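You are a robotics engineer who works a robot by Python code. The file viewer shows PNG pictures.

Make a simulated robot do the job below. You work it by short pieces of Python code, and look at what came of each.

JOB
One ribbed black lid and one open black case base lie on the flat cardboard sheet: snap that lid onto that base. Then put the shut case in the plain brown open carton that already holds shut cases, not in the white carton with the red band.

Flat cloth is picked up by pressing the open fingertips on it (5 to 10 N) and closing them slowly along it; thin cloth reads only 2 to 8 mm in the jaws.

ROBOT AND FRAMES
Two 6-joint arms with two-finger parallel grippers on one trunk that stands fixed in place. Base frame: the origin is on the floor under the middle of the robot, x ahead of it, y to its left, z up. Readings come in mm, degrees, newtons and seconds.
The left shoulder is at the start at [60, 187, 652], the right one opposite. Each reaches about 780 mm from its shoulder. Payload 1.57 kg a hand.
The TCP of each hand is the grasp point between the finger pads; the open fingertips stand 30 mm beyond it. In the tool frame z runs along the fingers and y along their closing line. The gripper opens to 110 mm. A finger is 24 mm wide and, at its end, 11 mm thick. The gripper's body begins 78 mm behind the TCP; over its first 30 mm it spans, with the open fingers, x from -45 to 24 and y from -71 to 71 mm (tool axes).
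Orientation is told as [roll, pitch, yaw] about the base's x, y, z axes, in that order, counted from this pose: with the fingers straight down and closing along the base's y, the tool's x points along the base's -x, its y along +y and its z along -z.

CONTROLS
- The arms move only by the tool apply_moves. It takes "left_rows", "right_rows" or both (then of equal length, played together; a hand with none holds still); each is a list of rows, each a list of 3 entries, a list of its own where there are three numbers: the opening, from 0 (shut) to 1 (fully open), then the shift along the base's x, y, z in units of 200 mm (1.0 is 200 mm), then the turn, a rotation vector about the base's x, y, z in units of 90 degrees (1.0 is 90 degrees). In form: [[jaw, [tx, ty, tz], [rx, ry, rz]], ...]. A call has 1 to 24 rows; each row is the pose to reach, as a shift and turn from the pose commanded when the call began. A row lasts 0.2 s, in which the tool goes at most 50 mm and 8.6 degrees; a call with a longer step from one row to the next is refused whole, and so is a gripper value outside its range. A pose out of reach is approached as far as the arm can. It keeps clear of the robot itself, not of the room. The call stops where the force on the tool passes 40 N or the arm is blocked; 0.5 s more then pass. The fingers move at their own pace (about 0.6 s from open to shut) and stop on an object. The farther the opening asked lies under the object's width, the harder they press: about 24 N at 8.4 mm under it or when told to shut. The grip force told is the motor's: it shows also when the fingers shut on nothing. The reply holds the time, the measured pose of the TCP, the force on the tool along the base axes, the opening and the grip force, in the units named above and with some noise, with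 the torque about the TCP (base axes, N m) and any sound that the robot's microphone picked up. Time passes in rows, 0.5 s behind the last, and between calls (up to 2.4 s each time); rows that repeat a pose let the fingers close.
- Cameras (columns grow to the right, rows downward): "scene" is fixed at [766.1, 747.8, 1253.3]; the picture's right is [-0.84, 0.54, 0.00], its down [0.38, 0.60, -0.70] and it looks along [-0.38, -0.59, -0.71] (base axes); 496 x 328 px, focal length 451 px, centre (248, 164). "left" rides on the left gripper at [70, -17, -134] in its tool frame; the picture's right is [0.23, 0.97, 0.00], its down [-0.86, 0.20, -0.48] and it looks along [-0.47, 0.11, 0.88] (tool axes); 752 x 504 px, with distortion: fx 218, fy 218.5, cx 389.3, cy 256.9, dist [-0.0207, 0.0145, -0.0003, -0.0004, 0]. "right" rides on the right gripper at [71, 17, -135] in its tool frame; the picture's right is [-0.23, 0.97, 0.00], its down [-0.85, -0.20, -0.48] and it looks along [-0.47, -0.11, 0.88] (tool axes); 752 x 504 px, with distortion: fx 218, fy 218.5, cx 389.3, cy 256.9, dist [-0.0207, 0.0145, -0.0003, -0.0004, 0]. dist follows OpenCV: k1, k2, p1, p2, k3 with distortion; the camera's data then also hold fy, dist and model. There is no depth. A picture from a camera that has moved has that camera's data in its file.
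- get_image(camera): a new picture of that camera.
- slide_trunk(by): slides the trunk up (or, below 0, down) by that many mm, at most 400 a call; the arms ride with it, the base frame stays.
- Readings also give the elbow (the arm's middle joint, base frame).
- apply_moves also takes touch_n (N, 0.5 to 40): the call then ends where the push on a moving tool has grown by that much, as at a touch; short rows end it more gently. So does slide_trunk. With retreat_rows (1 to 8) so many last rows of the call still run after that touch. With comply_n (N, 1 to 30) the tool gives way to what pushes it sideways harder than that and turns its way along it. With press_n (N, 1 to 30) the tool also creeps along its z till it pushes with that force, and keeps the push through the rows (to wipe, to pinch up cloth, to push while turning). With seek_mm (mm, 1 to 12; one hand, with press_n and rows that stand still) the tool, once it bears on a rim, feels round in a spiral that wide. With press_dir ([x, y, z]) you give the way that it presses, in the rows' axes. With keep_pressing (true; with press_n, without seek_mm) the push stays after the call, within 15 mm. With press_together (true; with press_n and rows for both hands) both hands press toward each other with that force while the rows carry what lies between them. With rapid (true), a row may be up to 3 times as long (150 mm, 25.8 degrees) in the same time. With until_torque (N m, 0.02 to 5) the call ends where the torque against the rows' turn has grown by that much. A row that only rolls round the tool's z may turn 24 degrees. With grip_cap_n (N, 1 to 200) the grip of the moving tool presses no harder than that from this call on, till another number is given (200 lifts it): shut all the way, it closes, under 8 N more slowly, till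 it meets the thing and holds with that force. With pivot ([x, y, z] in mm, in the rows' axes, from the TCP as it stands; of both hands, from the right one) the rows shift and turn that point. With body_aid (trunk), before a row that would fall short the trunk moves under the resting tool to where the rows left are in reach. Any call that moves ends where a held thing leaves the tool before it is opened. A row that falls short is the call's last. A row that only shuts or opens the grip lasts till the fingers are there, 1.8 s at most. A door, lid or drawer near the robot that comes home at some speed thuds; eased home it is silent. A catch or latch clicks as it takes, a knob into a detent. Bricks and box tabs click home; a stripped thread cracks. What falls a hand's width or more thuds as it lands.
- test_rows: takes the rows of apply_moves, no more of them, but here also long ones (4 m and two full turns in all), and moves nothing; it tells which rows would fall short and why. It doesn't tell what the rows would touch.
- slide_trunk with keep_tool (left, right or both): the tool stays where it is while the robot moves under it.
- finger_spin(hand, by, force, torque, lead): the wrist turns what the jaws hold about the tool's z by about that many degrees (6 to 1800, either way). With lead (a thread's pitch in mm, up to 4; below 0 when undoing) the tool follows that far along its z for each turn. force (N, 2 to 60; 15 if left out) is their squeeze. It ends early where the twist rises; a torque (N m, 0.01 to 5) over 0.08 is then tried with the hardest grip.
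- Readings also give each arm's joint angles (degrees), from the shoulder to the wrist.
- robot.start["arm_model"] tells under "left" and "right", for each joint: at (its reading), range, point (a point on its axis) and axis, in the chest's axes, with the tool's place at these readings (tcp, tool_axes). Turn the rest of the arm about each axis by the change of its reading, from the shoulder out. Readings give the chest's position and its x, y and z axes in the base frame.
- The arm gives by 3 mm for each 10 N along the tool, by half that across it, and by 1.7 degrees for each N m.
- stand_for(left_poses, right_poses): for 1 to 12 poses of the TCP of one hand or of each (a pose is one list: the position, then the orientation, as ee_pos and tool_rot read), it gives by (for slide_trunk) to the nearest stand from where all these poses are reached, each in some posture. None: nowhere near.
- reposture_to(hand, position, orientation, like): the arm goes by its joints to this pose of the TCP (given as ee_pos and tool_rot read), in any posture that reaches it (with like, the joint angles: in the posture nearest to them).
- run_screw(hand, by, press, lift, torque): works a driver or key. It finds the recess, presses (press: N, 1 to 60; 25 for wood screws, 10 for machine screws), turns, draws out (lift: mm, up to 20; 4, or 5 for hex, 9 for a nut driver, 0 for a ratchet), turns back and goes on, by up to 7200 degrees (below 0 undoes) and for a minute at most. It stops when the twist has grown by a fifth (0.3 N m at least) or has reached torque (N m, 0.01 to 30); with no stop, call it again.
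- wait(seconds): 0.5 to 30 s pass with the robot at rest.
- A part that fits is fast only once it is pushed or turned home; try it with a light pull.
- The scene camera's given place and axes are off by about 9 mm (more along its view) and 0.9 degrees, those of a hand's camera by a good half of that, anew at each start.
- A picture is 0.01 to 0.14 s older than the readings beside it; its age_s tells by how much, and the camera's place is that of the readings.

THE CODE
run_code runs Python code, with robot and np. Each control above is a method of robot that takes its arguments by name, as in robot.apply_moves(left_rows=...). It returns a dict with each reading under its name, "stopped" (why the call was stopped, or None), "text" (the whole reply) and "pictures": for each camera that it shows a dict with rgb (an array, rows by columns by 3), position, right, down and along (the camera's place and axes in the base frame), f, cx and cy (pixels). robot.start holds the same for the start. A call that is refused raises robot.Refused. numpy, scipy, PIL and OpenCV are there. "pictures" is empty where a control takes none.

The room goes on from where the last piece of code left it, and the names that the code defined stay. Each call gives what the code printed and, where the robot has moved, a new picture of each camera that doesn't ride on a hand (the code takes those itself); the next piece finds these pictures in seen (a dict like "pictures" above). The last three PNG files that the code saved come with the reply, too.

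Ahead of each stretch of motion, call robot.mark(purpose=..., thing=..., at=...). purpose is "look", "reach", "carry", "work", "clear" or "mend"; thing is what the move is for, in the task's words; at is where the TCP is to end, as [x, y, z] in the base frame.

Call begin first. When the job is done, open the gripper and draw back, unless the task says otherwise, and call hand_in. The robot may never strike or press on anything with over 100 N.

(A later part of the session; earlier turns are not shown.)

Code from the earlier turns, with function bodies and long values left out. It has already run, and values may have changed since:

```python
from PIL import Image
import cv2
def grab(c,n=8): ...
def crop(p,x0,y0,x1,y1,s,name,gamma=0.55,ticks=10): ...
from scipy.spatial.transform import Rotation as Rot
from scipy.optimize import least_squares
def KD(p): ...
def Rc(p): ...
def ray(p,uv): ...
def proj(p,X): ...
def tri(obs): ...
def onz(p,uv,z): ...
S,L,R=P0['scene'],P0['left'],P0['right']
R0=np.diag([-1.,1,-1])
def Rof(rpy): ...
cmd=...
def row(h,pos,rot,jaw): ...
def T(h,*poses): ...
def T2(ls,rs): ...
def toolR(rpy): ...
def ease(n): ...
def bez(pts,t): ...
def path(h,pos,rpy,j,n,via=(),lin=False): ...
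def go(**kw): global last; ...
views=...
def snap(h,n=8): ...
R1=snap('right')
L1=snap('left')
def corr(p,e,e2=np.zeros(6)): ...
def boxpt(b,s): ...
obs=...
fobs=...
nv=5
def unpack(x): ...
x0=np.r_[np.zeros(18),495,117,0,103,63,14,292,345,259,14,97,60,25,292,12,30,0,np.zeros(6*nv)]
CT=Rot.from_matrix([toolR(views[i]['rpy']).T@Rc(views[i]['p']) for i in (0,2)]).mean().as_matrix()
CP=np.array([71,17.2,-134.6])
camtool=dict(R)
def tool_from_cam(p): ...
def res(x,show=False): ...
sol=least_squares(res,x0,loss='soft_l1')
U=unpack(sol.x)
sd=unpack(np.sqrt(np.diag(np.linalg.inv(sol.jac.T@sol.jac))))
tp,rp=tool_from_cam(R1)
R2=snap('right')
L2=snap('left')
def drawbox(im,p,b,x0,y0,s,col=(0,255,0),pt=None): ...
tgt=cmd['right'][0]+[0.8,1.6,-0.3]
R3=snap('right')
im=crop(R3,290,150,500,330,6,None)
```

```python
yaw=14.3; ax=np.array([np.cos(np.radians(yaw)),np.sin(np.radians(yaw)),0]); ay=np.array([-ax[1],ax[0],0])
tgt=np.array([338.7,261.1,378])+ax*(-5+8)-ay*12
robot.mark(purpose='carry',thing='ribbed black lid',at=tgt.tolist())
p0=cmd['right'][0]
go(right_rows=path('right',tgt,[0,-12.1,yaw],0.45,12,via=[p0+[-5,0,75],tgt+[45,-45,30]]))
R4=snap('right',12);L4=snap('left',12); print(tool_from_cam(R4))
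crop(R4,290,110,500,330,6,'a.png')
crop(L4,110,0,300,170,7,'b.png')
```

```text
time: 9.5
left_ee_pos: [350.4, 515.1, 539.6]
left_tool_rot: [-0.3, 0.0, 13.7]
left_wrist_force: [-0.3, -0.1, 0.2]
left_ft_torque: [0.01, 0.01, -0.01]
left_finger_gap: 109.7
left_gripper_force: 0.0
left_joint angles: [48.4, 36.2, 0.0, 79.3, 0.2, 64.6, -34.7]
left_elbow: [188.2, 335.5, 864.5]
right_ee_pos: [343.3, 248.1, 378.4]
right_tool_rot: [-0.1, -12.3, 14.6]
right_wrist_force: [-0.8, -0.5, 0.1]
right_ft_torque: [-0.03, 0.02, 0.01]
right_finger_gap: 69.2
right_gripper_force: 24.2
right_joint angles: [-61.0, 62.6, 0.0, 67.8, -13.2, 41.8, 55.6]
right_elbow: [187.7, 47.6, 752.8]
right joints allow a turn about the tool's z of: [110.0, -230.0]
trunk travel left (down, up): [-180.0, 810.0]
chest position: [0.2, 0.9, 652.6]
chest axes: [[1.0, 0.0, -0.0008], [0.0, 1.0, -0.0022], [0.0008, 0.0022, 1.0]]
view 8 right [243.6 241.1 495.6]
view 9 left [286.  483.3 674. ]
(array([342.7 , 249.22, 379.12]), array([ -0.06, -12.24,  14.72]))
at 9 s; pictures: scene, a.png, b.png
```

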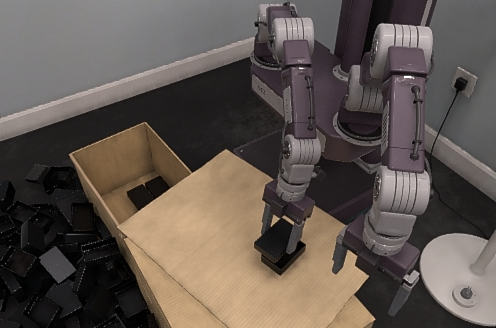

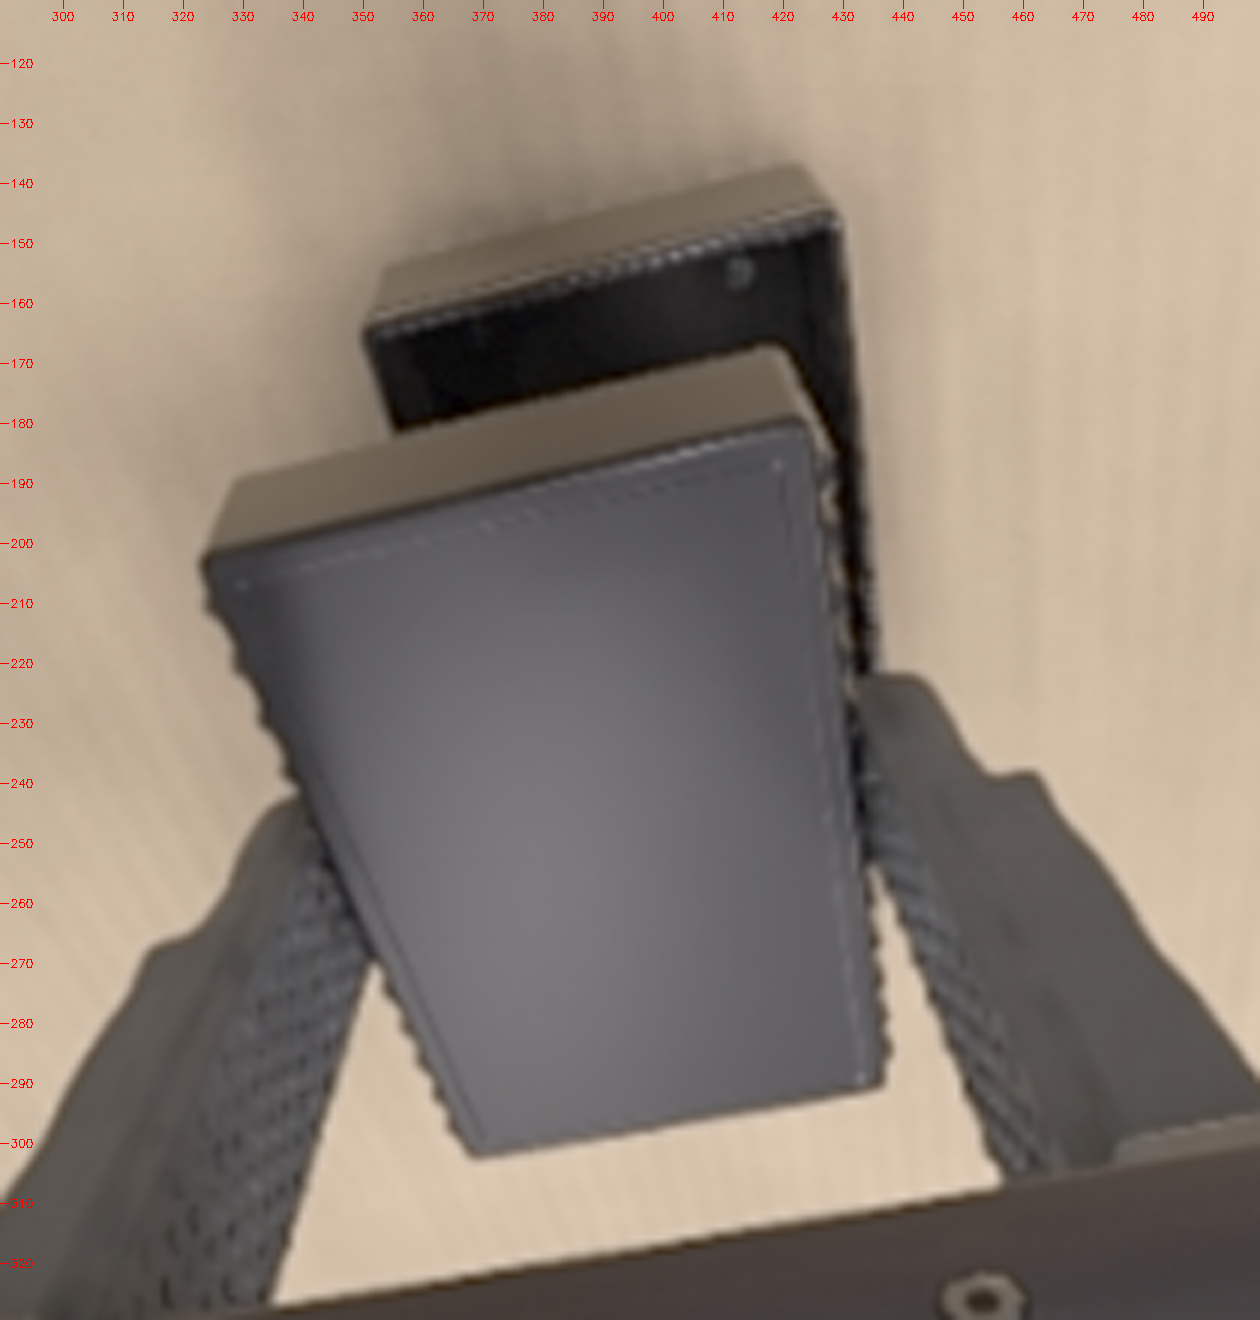

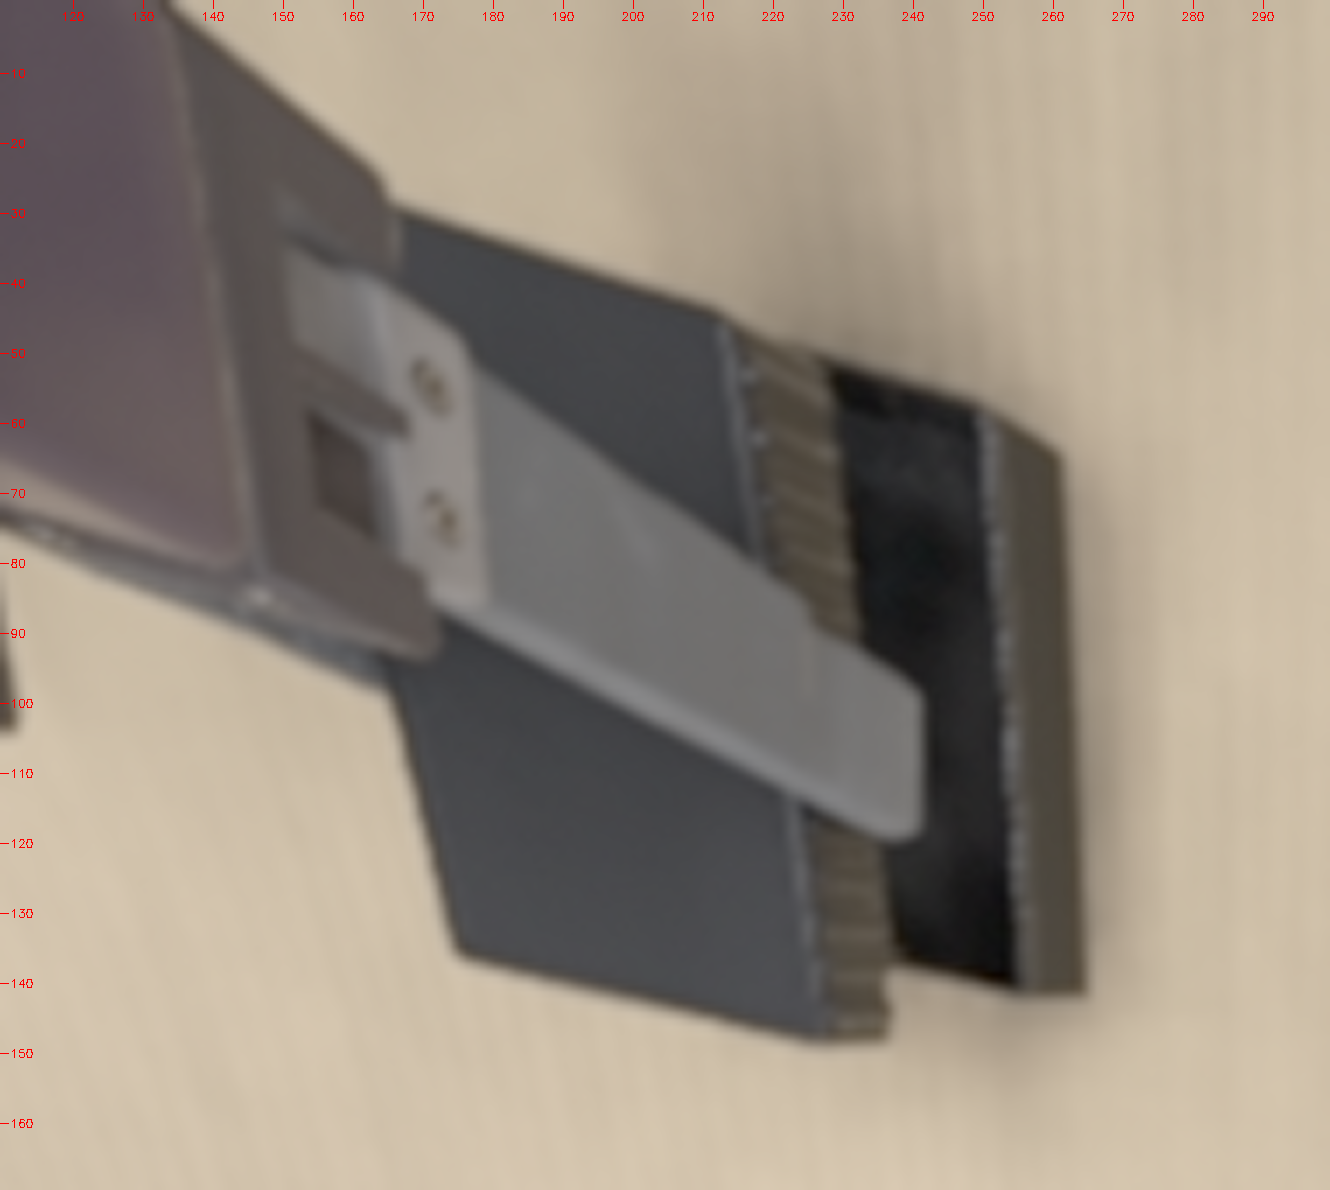

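```python
from scipy.ndimage import map_coordinates, gaussian_filter1d
def edgepts(p,A,B,t0=0.1,t1=0.9,w=2.5,n=None):
    g=p['rgb'][...,0]; A=np.array(A,float);B=np.array(B,float); d=B-A; ln=np.linalg.norm(d); nr=np.array([-d[1],d[0]])/ln
    n=n or max(4,int(ln*(t1-t0))); s=np.arange(-w-1,w+1.01,0.1); out=[]
    for t in np.linspace(t0,t1,n):
        c=A+d*t; P=c+s[:,None]*nr; v=map_coordinates(g,[P[:,1],P[:,0]],order=1,mode='nearest')
        gr=np.abs(gaussian_filter1d(v,7,order=1,mode='nearest')); gr[np.abs(s)>w]=0; out.append(P[gr.argmax()])
    return np.array(out)
# edge list: view, object, corner a, corner b, t0, t1, ribbed
E=[]
def cams(u,i): return corr(views[i]['p'],u[views[i]['h']],u['v'][i])
nv=len(views)
def unpack(x):
    return dict(right=x[0:6],left=x[6:12],scene=x[12:18],lid=x[18:25],base=x[25:32],f=x[32:35],hl=x[35:41],misc=x[41:45],v=x[45:].reshape(-1,6))
held={7:7,8:8,9:8}
def heldpose(u,i):
    q=corr(views[i]['p'],np.zeros(6),u['v'][i]); TR=Rc(q)@CT.T; t=q['position']-TR@CP; M=TR@R0
    return t+M@u['hl'][:3], M@Rof(u['hl'][3:]).as_matrix()
def opt(u,i,o,s,rib=0):
    if o=='base': return boxpt(u[o],s)
    b=u['lid'].copy()
    if rib: b[4]+=2*u['misc'][1+rib]
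    if o=='lid': return boxpt(b,s)
    t,M=heldpose(u,held[i]); return t+M@np.array([s[0]*b[3]/2,s[1]*b[4]/2,s[2]*b[5]])
obs+=[(5,'lid',(-1,-1,1),(325.5,201)),(5,'lid',(-1,1,1),(427.3,177.3)),(5,'lid',(1,-1,1),(370.5,302)),(5,'lid',(1,1,1),(440,289.7)),(5,'lid',(-1,-1,0),(331,188)),(5,'lid',(-1,1,0),(421.7,166)),
(8,'held',(-1,-1,1),(322.2,202)),(8,'held',(-1,1,1),(424,178.3)),(8,'held',(1,-1,1),(367.7,303.2)),(8,'held',(1,1,1),(437,290.8)),(8,'held',(-1,-1,0),(328.5,189)),(8,'held',(-1,1,0),(419.3,166.7)),
(8,'base',(-1,-1,1),(349.5,163)),(8,'base',(-1,1,1),(429.7,143.3)),(8,'base',(-1,-1,0),(353.7,153.7)),(8,'base',(-1,1,0),(423,136.2)),
(9,'held',(-1,1,1),(213,44.5)),(9,'held',(1,-1,1),(174.3,136.7)),(9,'held',(1,1,1),(226.5,149.3)),(9,'held',(1,1,0),(236.5,148.3))]
def res(x,show=False):
    u=unpack(x); out=[]
    cs=[cams(u,i) for i in range(len(u['v']))]
    for i,o,s,uv in obs:
        d=proj(cs[i],opt(u,i,o,s))[0]-uv; out+=list(d/0.7)
        if show and np.abs(d).max()>0.9: print(i,o,s,d.round(1))
    for i,o,a,b,rib,pts in E:
        A,B=opt(u,i,o,a,rib),opt(u,i,o,b,rib); M=Rc(cs[i]); c=cs[i]['position']
        nn=np.cross((A-c)@M,(B-c)@M); nn/=np.hypot(nn[0],nn[1])
        if nn@((opt(u,i,o,(0,0,.5))-c)@M)>0: nn=-nn
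        d=(pts@nn)*218-u['misc'][0 if views[i]['h']=='right' else 1]
        out+=list(d/(0.5 if rib else 0.25))
        if show and np.abs(d).max()>0.4: print('e',i,o,a,b,d.round(1))
    for i,s,uv in fobs:
        X=np.array([s[0]*u['f'][0],s[1]*(views[i].get('gap',110)/2+u['f'][2]),u['f'][1]])
        out+=list((proj(corr(camtool,u['right']),X)[0]-uv)/0.6)
    for h,a,b in (('right',3,.35),('left',3,.35),('scene',7,.6)): out+=list(u[h][:3]/a/np.array([1,1,2]))+list(u[h][3:]/b)
    out+=list((u['v']/np.array([.8,.8,.8,.12,.12,.12])).ravel())
    out+=[(u['lid'][6]-u['base'][6])/0.5,(u['f'][0]-12)/1,(u['f'][1]-30)/1,u['f'][2]/0.5]+list(u['misc']/[.3,.3,2,2])
    t,M=heldpose(u,7); out+=list(np.degrees(M[2,:2])/0.5)+[(t[2]-u['lid'][6])/0.5]
    return np.array(out)
x=np.r_[sol.x[:35],-2,0,-38,0,12.2,0,0,0,.7,1,np.zeros(6*nv)]
sol2=least_squares(res,x,loss='soft_l1',max_nfev=15); U=unpack(sol2.x)
def addE(i,o,a,b,t0=0.1,t1=0.9,rib=0,w=2.0):
    c=cams(U,i); A,B=proj(c,[opt(U,i,o,a,rib)*(1-t)+t*opt(U,i,o,b,rib) for t in (t0,t1)])
    pts=edgepts(c,A,B,0,1,w); K,D=KD(c); q=cv2.undistortPoints(pts[:,None],K,D)[:,0]
    q=np.array([g.mean(0) for g in np.array_split(q,1 if len(q)<15 else 2 if len(q)<45 else 3)])
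    E.append((i,o,a,b,rib,np.c_[q,np.ones(len(q))]))
NB=((-1,-1,0),(-1,1,0));NT=((-1,-1,1),(-1,1,1));FT=((1,-1,1),(1,1,1));MT=((-1,-1,1),(1,-1,1));PT=((-1,1,1),(1,1,1));PB=((-1,1,0),(1,1,0));MB=((-1,-1,0),(1,-1,0))
V=lambda a,b:((a,b,0),(a,b,1))
for i,o in ((2,'lid'),(5,'lid'),(7,'held'),(8,'held')):
    addE(i,o,*NB,t1=0.25 if i==8 else 0.9,t0=0.05); addE(i,o,*FT); addE(i,o,*V(-1,-1),.25,.75); addE(i,o,*V(-1,1),.25,.75)
    if o=='lid' and i==2: addE(i,o,*MT,rib=1);addE(i,o,*PT,rib=1)
    else:
        addE(i,o,*MT,.63,.95,rib=1);addE(i,o,*PT,.63,.95,rib=1)
addE(8,'held',*NB,.4,.9)
addE(0,'lid',*NT);addE(0,'lid',*FT);addE(0,'lid',*PT);addE(1,'lid',*NT);addE(1,'lid',*FT,.1,.45);addE(1,'lid',*MT,rib=1)
addE(3,'lid',*FT,.3,.9);addE(3,'lid',*NB,.2,.9);addE(3,'lid',*PB,rib=2);addE(3,'lid',*MT,.1,.55)
for e in (NT,FT,MT,PT): addE(1,'base',*e)
for e in (FT,MT,PB,NT): addE(3,'base',*e)
for i in (3,9): addE(i,'base',*V(1,1),.25,.75);addE(i,'base',*V(-1,1),.25,.75)
addE(9,'base',*PB);addE(9,'base',*FT,.7,.92);addE(9,'base',*NT,.65,.92)
addE(9,'held',*FT);addE(9,'held',*NT,.35,.9);addE(9,'held',*MT,.68,.93);addE(9,'held',*PB,.1,.35,rib=2);addE(9,'held',*V(1,1),.25,.75)
addE(2,'base',*FT,.1,.85);addE(2,'base',*MB,.7,.97)
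addE(8,'base',*NB);addE(8,'base',*V(-1,-1),.25,.75);addE(8,'base',*V(-1,1),.25,.75);addE(8,'base',*PT,.04,.68);addE(8,'base',*MT,.03,.13)
sol2=least_squares(res,sol2.x,loss='soft_l1',max_nfev=15); U=unpack(sol2.x); res(sol2.x,True)
for k in U: print(k,U[k])
def rel(u,i):
    t,M=heldpose(u,i); B=Rof([0,0,u['base'][2]]).as_matrix()
    return np.r_[B.T@(t-boxpt(u['base'],(0,0,1))),Rot.from_matrix(B.T@M).as_euler('xyz',degrees=True)]
def relsd(s,i):
    J=np.array([(rel(unpack(s.x+1e-3*e),i)-rel(unpack(s.x),i))/1e-3 for e in np.eye(len(s.x))]).T
    return np.sqrt(np.diag(J@np.linalg.inv(s.jac.T@s.jac)@J.T))
print('lid in base frame',rel(U,8),relsd(sol2,8))
```

```text
3 lid (-1, 1, 1) [-1.4 -0.4]
8 held (-1, -1, 1) [1.  0.3]
8 held (1, -1, 1) [1.1 0. ]
8 held (-1, 1, 0) [-0.5  1. ]
8 base (-1, -1, 1) [0.8 1. ]
8 base (-1, 1, 1) [-0.3  1.4]
e 7 held (-1, 1, 0) (-1, 1, 1) [-0.6]
e 8 held (-1, 1, 0) (-1, 1, 1) [1.]
e 8 held (-1, -1, 0) (-1, 1, 0) [0.5 0.4 0.4]
e 0 lid (-1, -1, 1) (-1, 1, 1) [0.9 0.2]
e 1 lid (-1, -1, 1) (-1, 1, 1) [0.1 0.4]
e 9 held (-1, 1, 0) (1, 1, 0) [0.3 0.4]
e 2 base (1, -1, 1) (1, 1, 1) [-0.8  0.3  0.2]
e 8 base (-1, -1, 0) (-1, -1, 1) [-0.4]
e 8 base (-1, 1, 0) (-1, 1, 1) [-0.5]
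e 8 base (-1, -1, 1) (1, -1, 1) [0.9]
right [-0.26 -3.98  0.66  0.18 -0.11 -0.35]
left [  2.85   5.14 -13.89   0.25   0.23  -0.04]
scene [  1.36  -2.11 -10.37   0.58   0.48   0.12]
lid [491.19 114.38  -0.18 105.85  64.81  20.52 286.21]
base [338.07 261.61  14.36  99.97  62.42  28.02 286.32]
f [11.02 29.93 -0.03]
hl [ -1.65   0.05 -37.61  -0.28  11.96  -0.17]
misc [ 0.28 -0.02  1.3   1.28]
v [[ 0.46  0.52  0.43 -0.07 -0.01  0.05]
 [-0.14 -0.24 -0.17  0.09  0.03 -0.05]
 [-0.39 -0.22 -1.31  0.03  0.01 -0.05]
 [ 0.22  0.38 -0.14 -0.04 -0.03  0.05]
 [ 0.02 -0.03 -0.03  0.02  0.02  0.  ]
 [-0.02 -0.63 -0.16  0.07 -0.01 -0.02]
 [-0.    0.    0.   -0.   -0.    0.  ]
 [-0.01 -0.18  0.21  0.02  0.01  0.  ]
 [-0.46  0.49  0.33 -0.03 -0.05  0.03]
 [ 0.07  0.07  0.21 -0.02  0.02 -0.01]]
lid in base frame [  8.31 -13.85  27.78  -0.33  -0.3    0.14] [0.25 0.25 0.66 0.36 0.33 0.22]
at 9 s; pictures: none, as the robot has not moved
```

```python
d=-8.3*ax+13.85*ay+[0,0,-24.5]
tgt=cmd['right'][0]+d
robot.mark(purpose='carry',thing='ribbed black lid',at=tgt.tolist())
go(right_rows=path('right',tgt,cmd['right'][1],0.45,5))
R5=snap('right',12);L5=snap('left',12); print(tool_from_cam(R5))
held[10]=10;held[11]=10
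x=np.r_[sol2.x,np.zeros(6),U['v'][9]]; U=unpack(x)
for i,nm,(x0_,y0_,x1_,y1_,s) in ((10,'a.png',(305,145,455,240,9)),(11,'b.png',(180,25,280,160,9))):
    im=crop(views[i]['p'],x0_,y0_,x1_,y1_,s,nm)
    print(i,proj(cams(U,i),[opt(U,i,'base',sg) for sg in [(-1,-1,0),(-1,1,0),(-1,-1,1),(-1,1,1)]]).tolist(),proj(cams(U,i),[opt(U,i,'held',sg) for sg in [(-1,1,1),(1,-1,1),(1,1,1),(1,1,0)]]).tolist())
```

```text
time: 10.7
left_ee_pos: [350.4, 515.1, 539.6]
left_tool_rot: [-0.3, 0.0, 13.7]
left_wrist_force: [-0.1, 0.1, 0.7]
left_ft_torque: [0.03, 0.03, -0.03]
left_finger_gap: 109.7
left_gripper_force: 0.0
left_joint angles: [48.4, 36.1, 0.0, 79.3, 0.2, 64.6, -34.7]
left_elbow: [188.2, 335.5, 864.5]
right_ee_pos: [333.0, 260.0, 352.3]
right_tool_rot: [-0.1, -12.3, 14.6]
right_wrist_force: [0.7, 0.1, 0.1]
right_ft_torque: [0.02, -0.01, 0.0]
right_finger_gap: 69.2
right_gripper_force: 23.8
right_joint angles: [-62.7, 67.2, 0.0, 64.2, -13.8, 41.1, 57.9]
right_elbow: [185.4, 55.2, 731.4]
right joints allow a turn about the tool's z of: [110.0, -230.0]
trunk travel left (down, up): [-180.0, 810.0]
chest position: [0.2, 0.9, 652.6]
chest axes: [[1.0, 0.0, -0.0008], [0.0, 1.0, -0.0023], [0.0008, 0.0023, 1.0]]
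view 10 right [234.8 251.7 470.3]
view 11 left [286.  483.3 674. ]
(array([333.86, 259.77, 353.78]), array([  0.05, -12.23,  14.56]))
10 [[337.5840033577838, 174.91120164336346], [412.7525715617857, 156.61459231522065], [332.1729917959302, 188.86122863796675], [417.83880217984915, 168.55249799875247]] [[423.814619104663, 178.75342449227475], [368.833160039824, 303.2129139028168], [437.1770349589571, 291.0096280287505], [432.7682232051299, 275.1624887421491]]
11 [[213.942608631273, 49.61604077200096], [261.61703783867665, 64.05933508976244], [197.39701428169118, 40.61504861894932], [250.28973296632762, 57.16935560669165]] [[239.9402328843875, 49.369023940688294], [199.47756677546042, 134.2383799062219], [247.8154943842513, 145.8999378710236], [255.51044184478192, 145.63596404605568]]
at 11 s; pictures: scene, a.png, b.png
```

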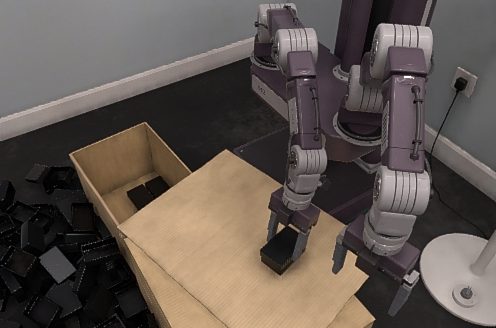

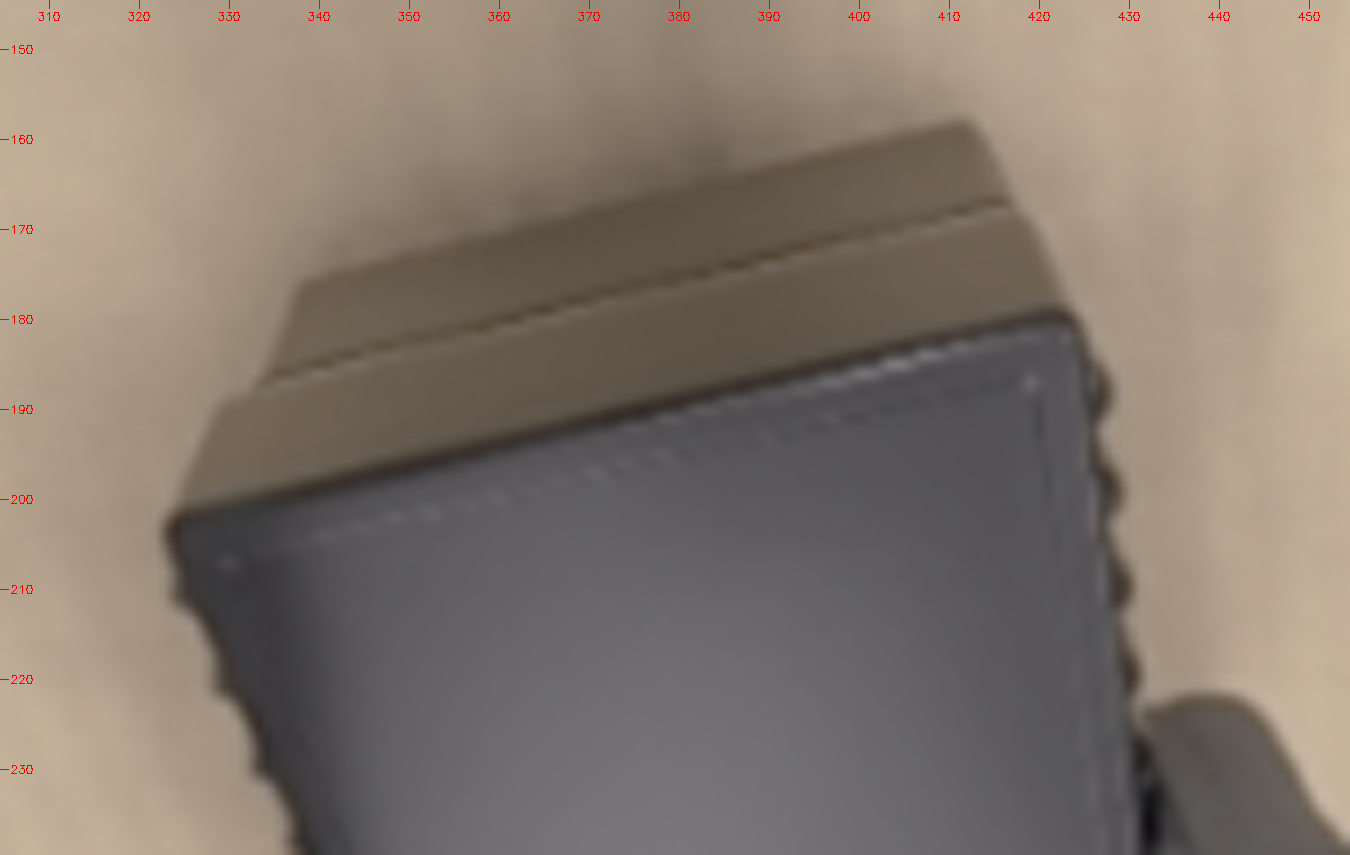

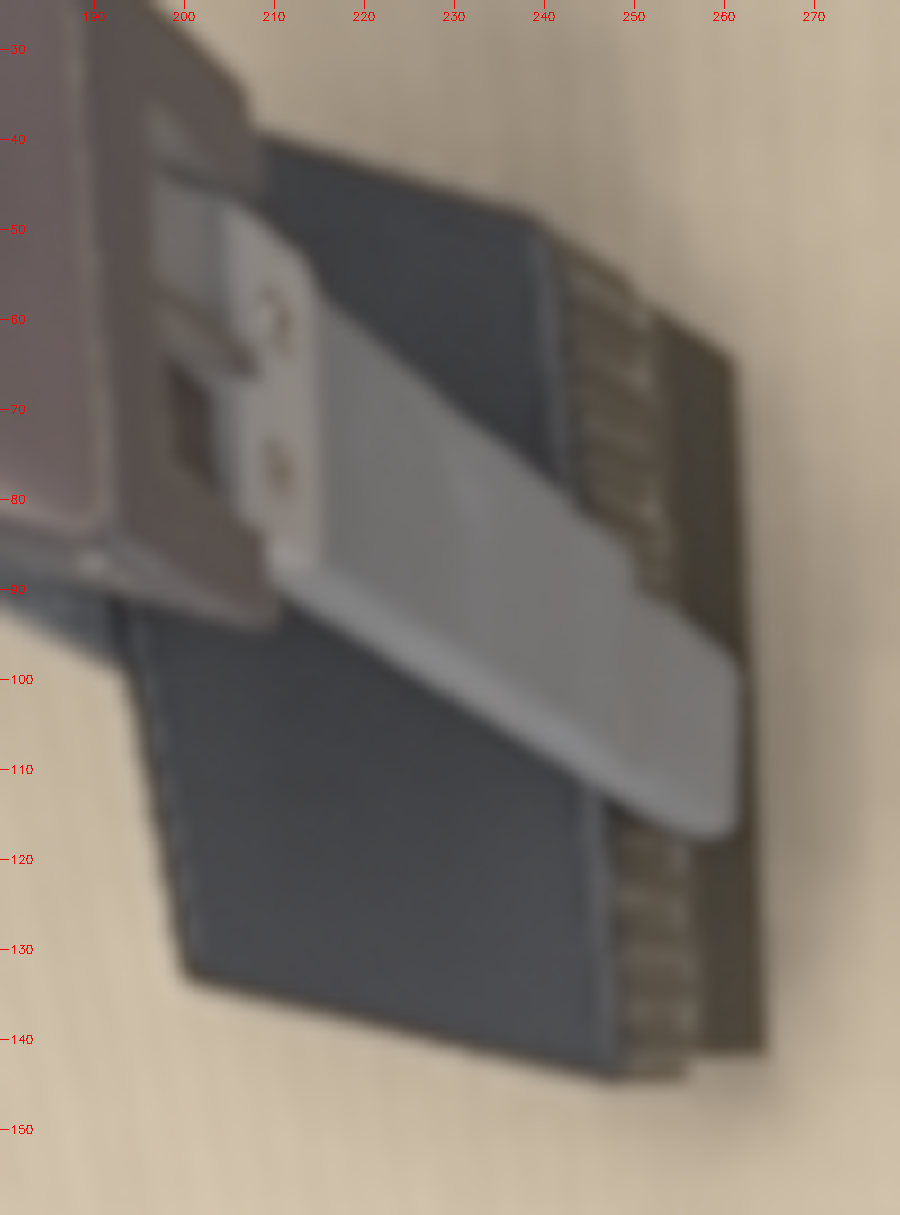

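```python
obs+=[(10,'base',(-1,-1,0),(337.6,175.7)),(10,'base',(-1,1,0),(412.7,157.5)),(11,'held',(1,-1,1),(200,133.6)),(11,'held',(1,1,0),(256,144.6))]
s3=least_squares(res,x,loss='soft_l1',max_nfev=6); U=unpack(s3.x)
addE(10,'base',*NB);addE(10,'base',*V(-1,-1),.15,.6);addE(10,'base',*V(-1,1),.15,.6)
addE(10,'held',*FT);addE(10,'held',*V(-1,-1),.25,.75);addE(10,'held',*V(-1,1),.25,.75);addE(10,'held',*MT,.63,.95,rib=1);addE(10,'held',*PT,.63,.95,rib=1)
addE(11,'base',*PB,.03,.3);addE(11,'base',*PB,.72,.95);addE(11,'base',*V(1,1),.2,.6);addE(11,'base',*V(-1,1),.2,.6)
addE(11,'held',*FT);addE(11,'held',*NT,.55,.92);addE(11,'held',*MT,.68,.93);addE(11,'held',*V(1,1),.25,.75);addE(11,'held',*V(-1,1),.25,.75)
s3=least_squares(res,s3.x,loss='soft_l1',max_nfev=10); U=unpack(s3.x); res(s3.x,True)
for k in ('lid','base','hl','misc'): print(k,U[k])
print('lid in base frame',rel(U,10),relsd(s3,10))
```

```text
3 lid (-1, 1, 1) [-1.4 -0.4]
8 held (-1, -1, 1) [0.9 0.4]
8 held (1, -1, 1) [ 1.2 -0.1]
8 held (-1, 1, 0) [-0.7  1. ]
8 base (-1, -1, 1) [0.8 1. ]
8 base (-1, 1, 1) [-0.3  1.4]
e 8 held (-1, 1, 0) (-1, 1, 1) [1.2]
e 8 held (-1, -1, 0) (-1, 1, 0) [0.5 0.4 0.4]
e 0 lid (-1, -1, 1) (-1, 1, 1) [0.9 0.2]
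e 1 lid (-1, -1, 1) (-1, 1, 1) [0.1 0.4]
e 9 held (-1, 1, 0) (1, 1, 0) [0.4 0.5]
e 2 base (1, -1, 1) (1, 1, 1) [-0.8  0.3  0.2]
e 8 base (-1, 1, 0) (-1, 1, 1) [-0.5]
e 8 base (-1, -1, 1) (1, -1, 1) [1.]
lid [491.32 114.41  -0.21 105.83  64.72  20.64 286.18]
base [338.3  261.68  14.34  99.97  62.4   28.05 286.27]
hl [ -1.68   0.02 -37.71  -0.21  11.97  -0.14]
misc [ 0.26 -0.01  1.37  1.27]
lid in base frame [ 1.15 -0.7   2.34 -0.13 -0.24  0.1 ] [0.22 0.21 0.66 0.33 0.31 0.2 ]
at 11 s; pictures: none, as the robot has not moved
```

```python
d=-1.15*ax+0.7*ay
p0=cmd['right'][0]; r0=cmd['right'][1]
pts=[p0+d+[0,0,-z] for z in (0.3,1,2,3.2,4.5,6,8,10,12,14,16,18,20,22)]
robot.mark(purpose='carry',thing='ribbed black lid',at=pts[-1].tolist())
go(right_rows=[row('right',p,r0,0.45) for p in pts],touch_n=5)
R6=snap('right',12);L6=snap('left',12); print(tool_from_cam(R6))
crop(R6,305,145,455,310,7,'a.png');crop(L6,180,25,280,160,9,'b.png')
```

```text
time: 13.9
left_ee_pos: [350.3, 515.1, 539.5]
left_tool_rot: [-0.3, 0.0, 13.7]
left_wrist_force: [0.2, 0.5, 1.2]
left_ft_torque: [0.02, 0.02, 0.02]
left_finger_gap: 109.7
left_gripper_force: 0.1
left_joint angles: [48.4, 36.2, 0.0, 79.3, 0.2, 64.6, -34.7]
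left_elbow: [188.2, 335.5, 864.5]
right_ee_pos: [332.0, 261.3, 337.2]
right_tool_rot: [-0.1, -12.2, 14.5]
right_wrist_force: [0.1, 0.5, 1.0]
right_ft_torque: [0.02, -0.04, -0.01]
right_finger_gap: 69.2
right_gripper_force: 24.3
right_joint angles: [-63.0, 69.5, 0.0, 63.2, -14.3, 39.8, 58.8]
right_elbow: [185.1, 58.4, 722.3]
right joints allow a turn about the tool's z of: [110.0, -230.0]
trunk travel left (down, up): [-180.0, 810.0]
chest position: [0.2, 0.9, 652.5]
chest axes: [[1.0, 0.0, -0.0007], [0.0, 1.0, -0.0022], [0.0007, 0.0022, 1.0]]
stopped in row 14 (right hand): the force on the tool changed by as much as was asked; the commanded pose now lies on the row's line, as far along as the tool got
view 12 right [231.  253.3 453.9]
view 13 left [286.  483.3 673.9]
(array([330.28, 261.74, 337.6 ]), array([  0.1 , -12.37,  14.66]))
at 14 s; pictures: scene, a.png, b.png
```

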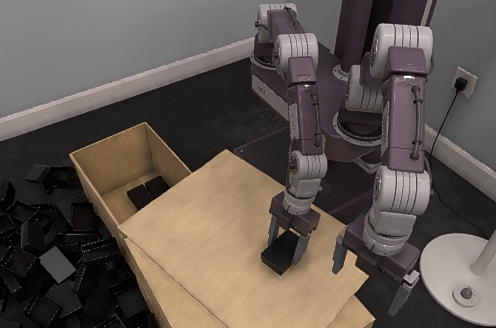

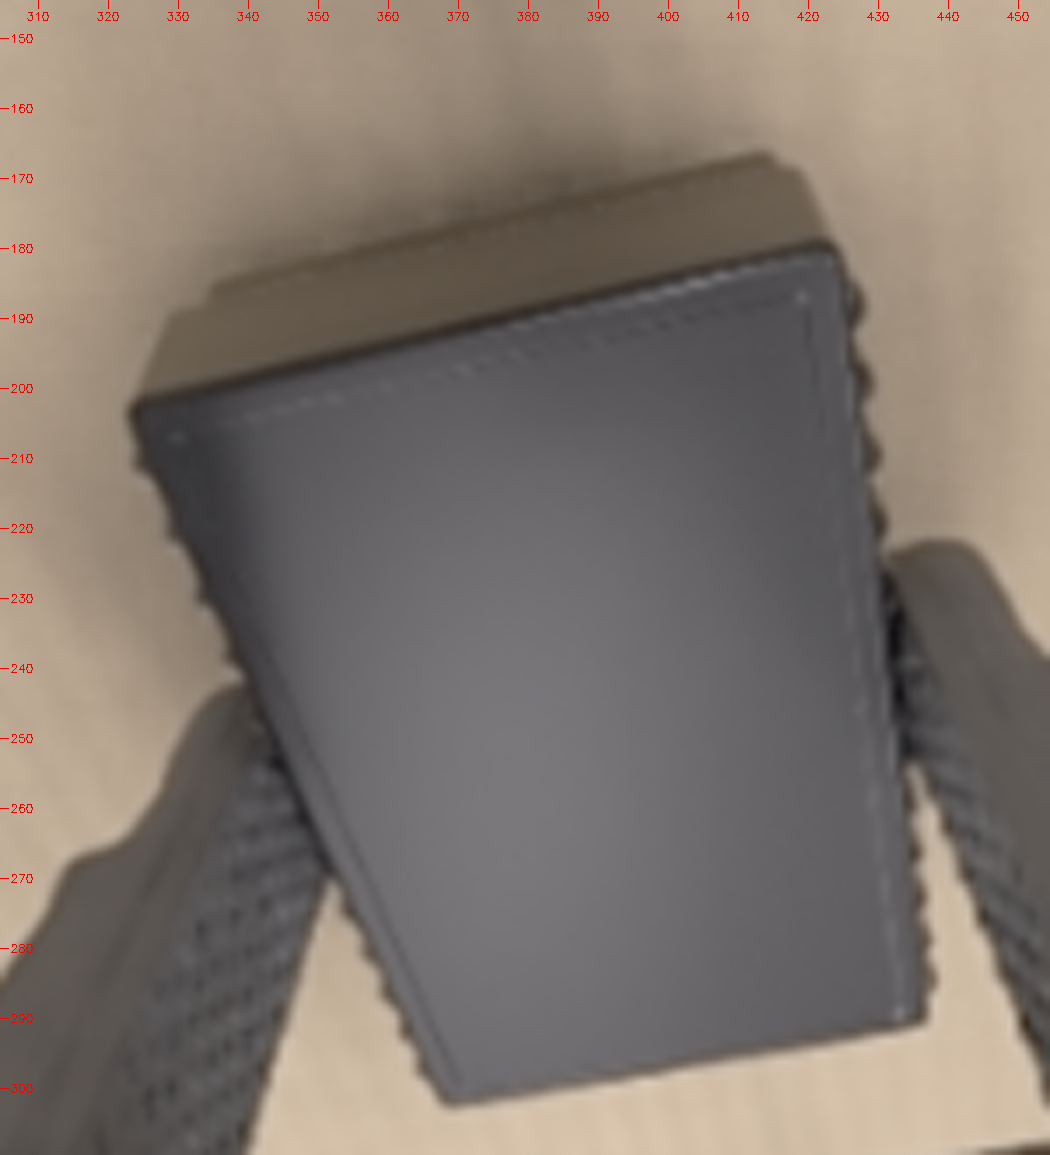

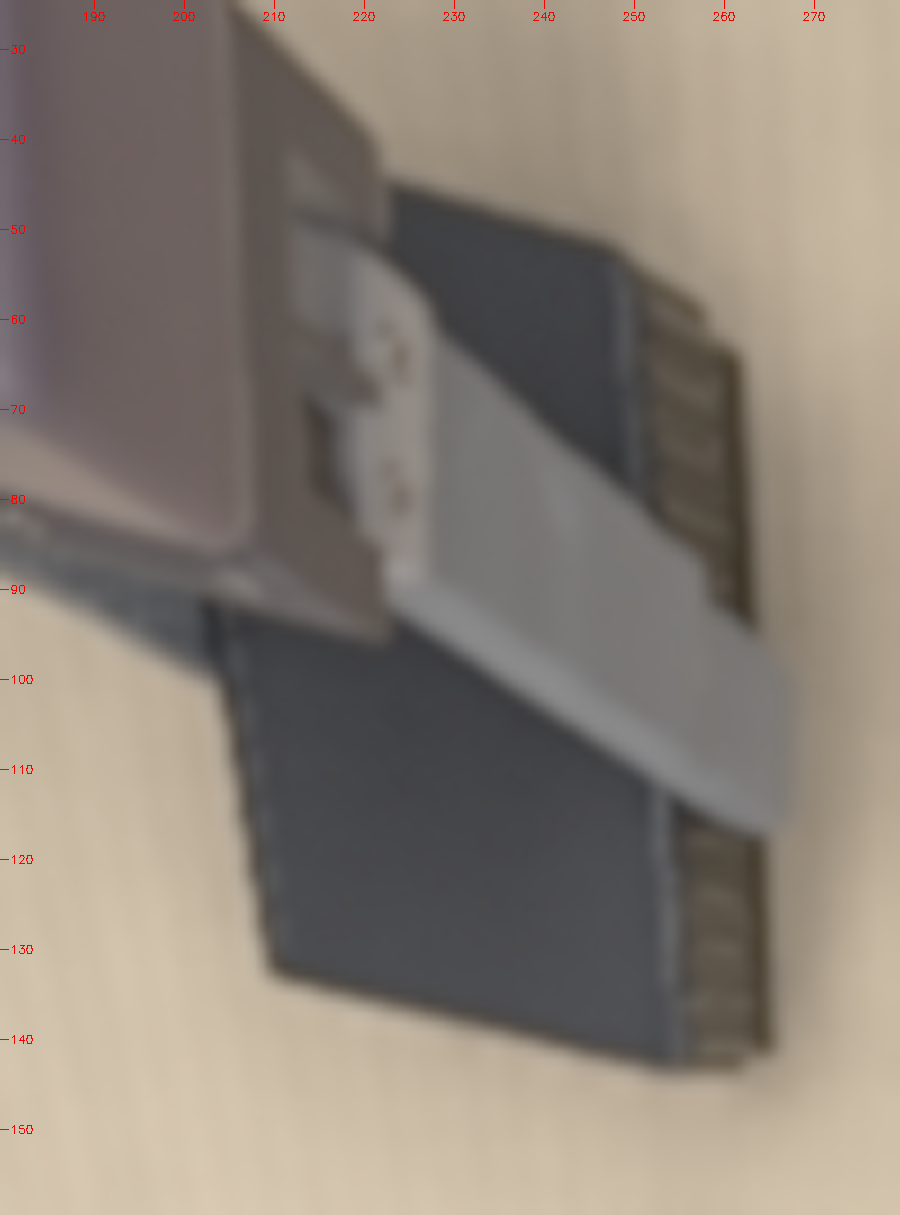

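```python
p0=cmd['right'][0]; r0=cmd['right'][1]
pts=[p0+[0,0,-z]+ax*0.06*z for z in np.arange(1,11)*1.5]
robot.mark(purpose='work',thing='ribbed black lid',at=(p0+[0,0,-4.5]).tolist())
go(right_rows=[row('right',p,r0,0.45) for p in pts],touch_n=30)
R7=snap('right',12);L7=snap('left',12); print(tool_from_cam(R7))
crop(R7,305,145,455,310,7,'a.png');crop(L7,180,25,280,160,9,'b.png')
```

```text
time: 16.1
left_ee_pos: [349.7, 514.6, 540.9]
left_tool_rot: [-0.3, -0.1, 13.7]
left_wrist_force: [-0.1, -0.5, -0.9]
left_ft_torque: [0.01, 0.04, 0.0]
left_finger_gap: 109.7
left_gripper_force: 0.1
left_joint angles: [48.5, 36.3, 0.0, 79.2, 0.3, 64.5, -34.8]
left_elbow: [188.2, 335.5, 864.5]
right_ee_pos: [331.4, 262.1, 331.2]
right_tool_rot: [0.0, -12.2, 14.5]
right_wrist_force: [-1.9, -2.4, 20.5]
right_ft_torque: [-0.14, 0.07, -0.02]
right_finger_gap: 69.2
right_gripper_force: 24.0
right_joint angles: [-63.0, 70.7, 0.0, 62.0, -14.3, 39.9, 58.7]
right_elbow: [187.7, 60.4, 715.4]
right joints allow a turn about the tool's z of: [110.0, -230.0]
trunk travel left (down, up): [-180.0, 810.0]
chest position: [1.3, 1.2, 652.3]
chest axes: [[1.0, 0.0, 0.0008], [0.0, 1.0, -0.001], [-0.0008, 0.001, 1.0]]
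heard: snap
view 14 right [232.1 253.6 449.7]
view 15 left [285.4 482.9 675.5]
(array([331.6 , 261.74, 333.57]), array([  0.04, -12.45,  14.54]))
at 16 s; pictures: scene, a.png, b.png
```

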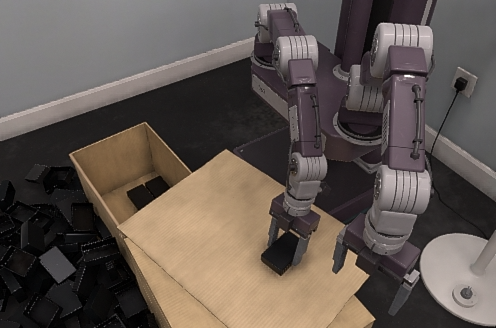

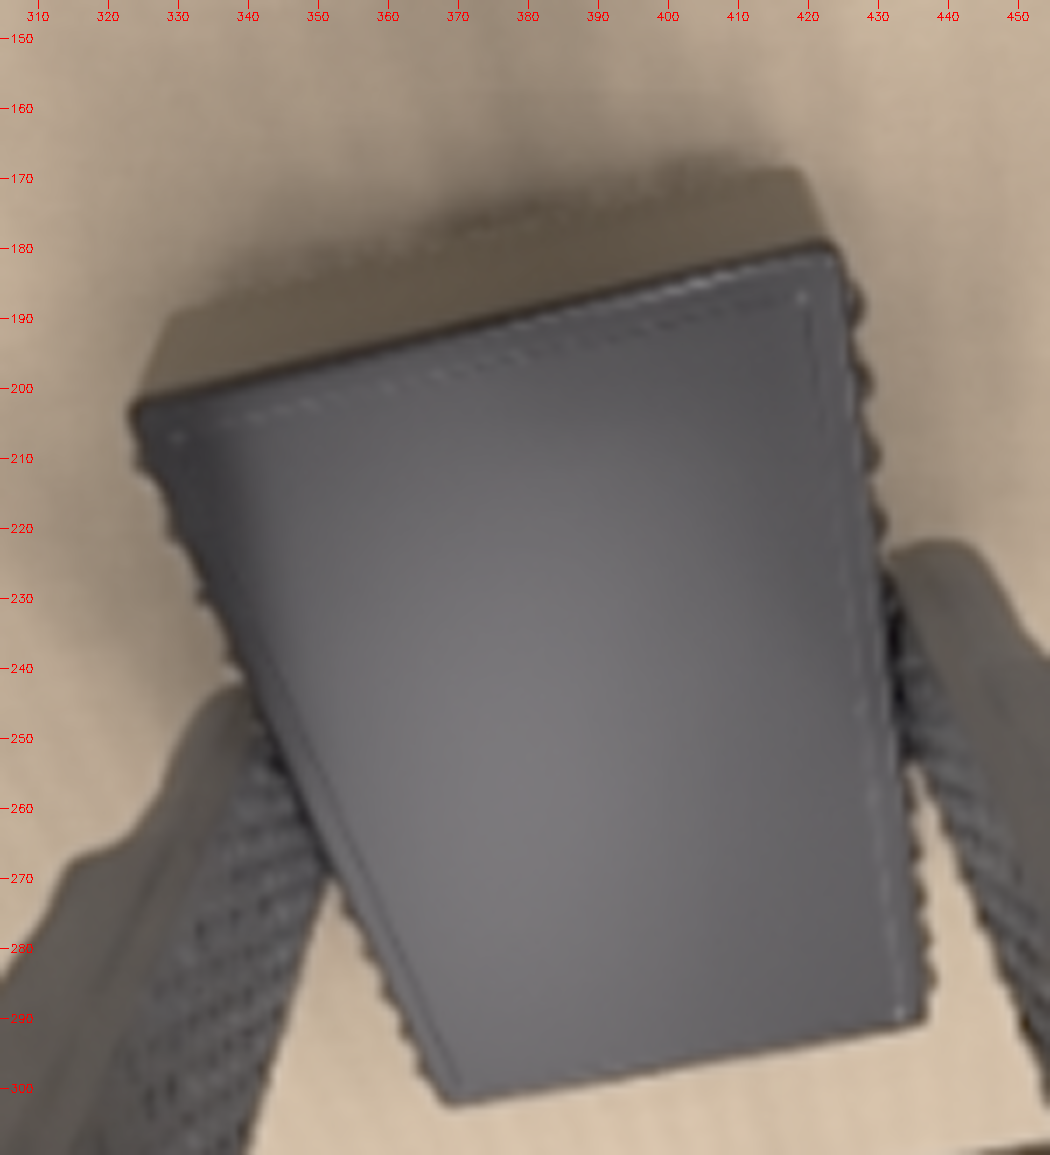

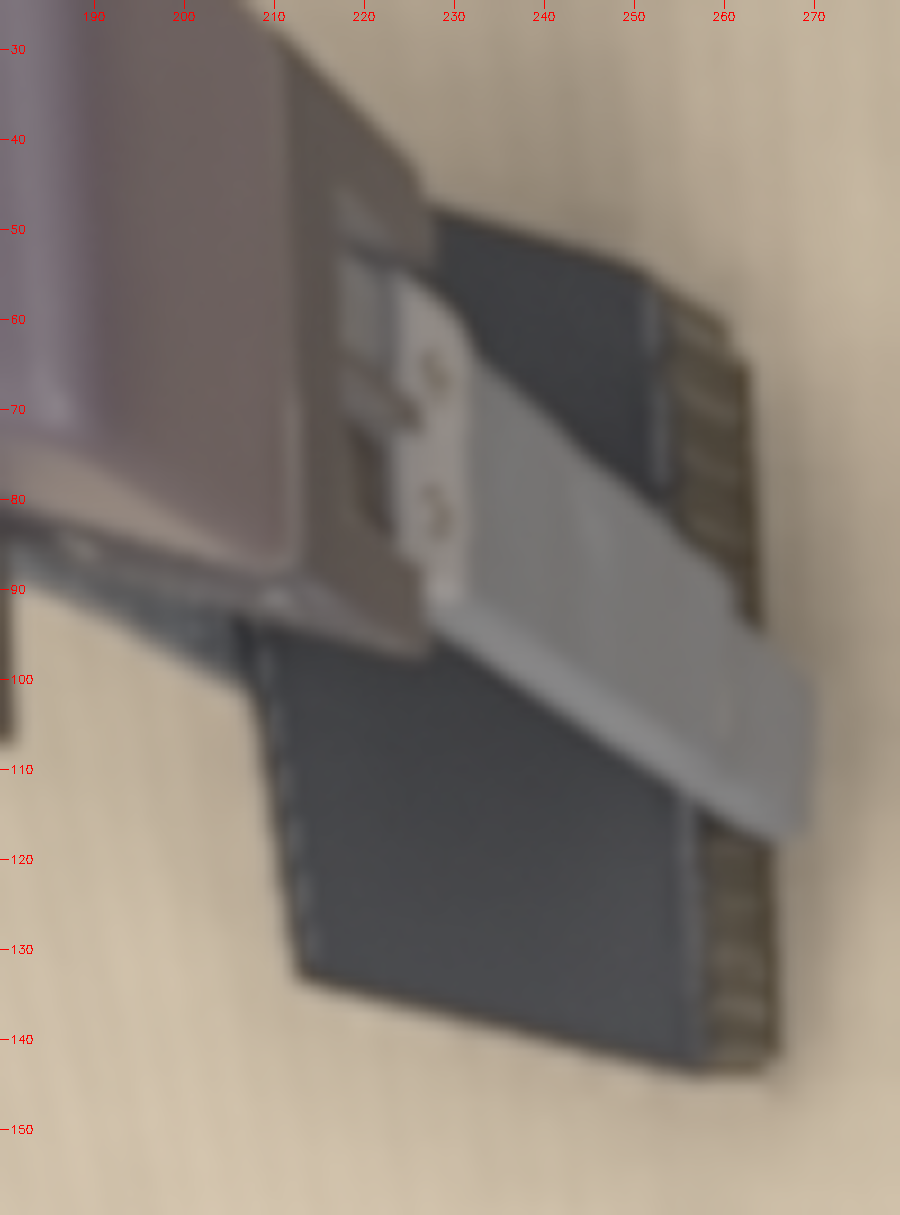

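```python
tgt=cmd['right'][0]+[0,0,24]
robot.mark(purpose='work',thing='shut case',at=tgt.tolist())
go(right_rows=path('right',tgt,cmd['right'][1],0.45,4))
R8=snap('right',12);L8=snap('left',12); S8=grab('scene'); print(tool_from_cam(R8))
crop(R8,290,130,470,310,6,'a.png');crop(L8,180,25,290,160,9,'b.png');crop(S8,245,200,325,290,11,'c.png')
```

```text
time: 17.4
left_ee_pos: [351.4, 514.8, 541.0]
left_tool_rot: [-0.3, 0.0, 13.7]
left_wrist_force: [-0.1, -0.1, -0.2]
left_ft_torque: [0.0, 0.01, -0.02]
left_finger_gap: 109.7
left_gripper_force: 0.1
left_joint angles: [48.4, 36.1, 0.0, 79.3, 0.2, 64.6, -34.7]
left_elbow: [188.2, 335.5, 864.5]
right_ee_pos: [331.6, 261.1, 345.9]
right_tool_rot: [0.0, -12.2, 14.6]
right_wrist_force: [-0.2, -0.8, -1.5]
right_ft_torque: [-0.02, 0.05, -0.01]
right_finger_gap: 69.2
right_gripper_force: 23.8
right_joint angles: [-63.0, 68.4, 0.0, 63.3, -13.9, 40.8, 58.3]
right_elbow: [188.2, 61.4, 723.8]
right joints allow a turn about the tool's z of: [110.0, -230.0]
trunk travel left (down, up): [-180.0, 810.0]
chest position: [0.4, 1.4, 651.9]
chest axes: [[1.0, 0.0, -0.0008], [0.0, 1.0, -0.0023], [0.0008, 0.0023, 1.0]]
view 16 right [231.8 254.6 463.8]
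view 17 left [287.1 482.9 675.1]
(array([330.65, 262.87, 347.12]), array([  0.18, -12.16,  14.52]))
at 17 s; pictures: scene, a.png, b.png, c.png
```

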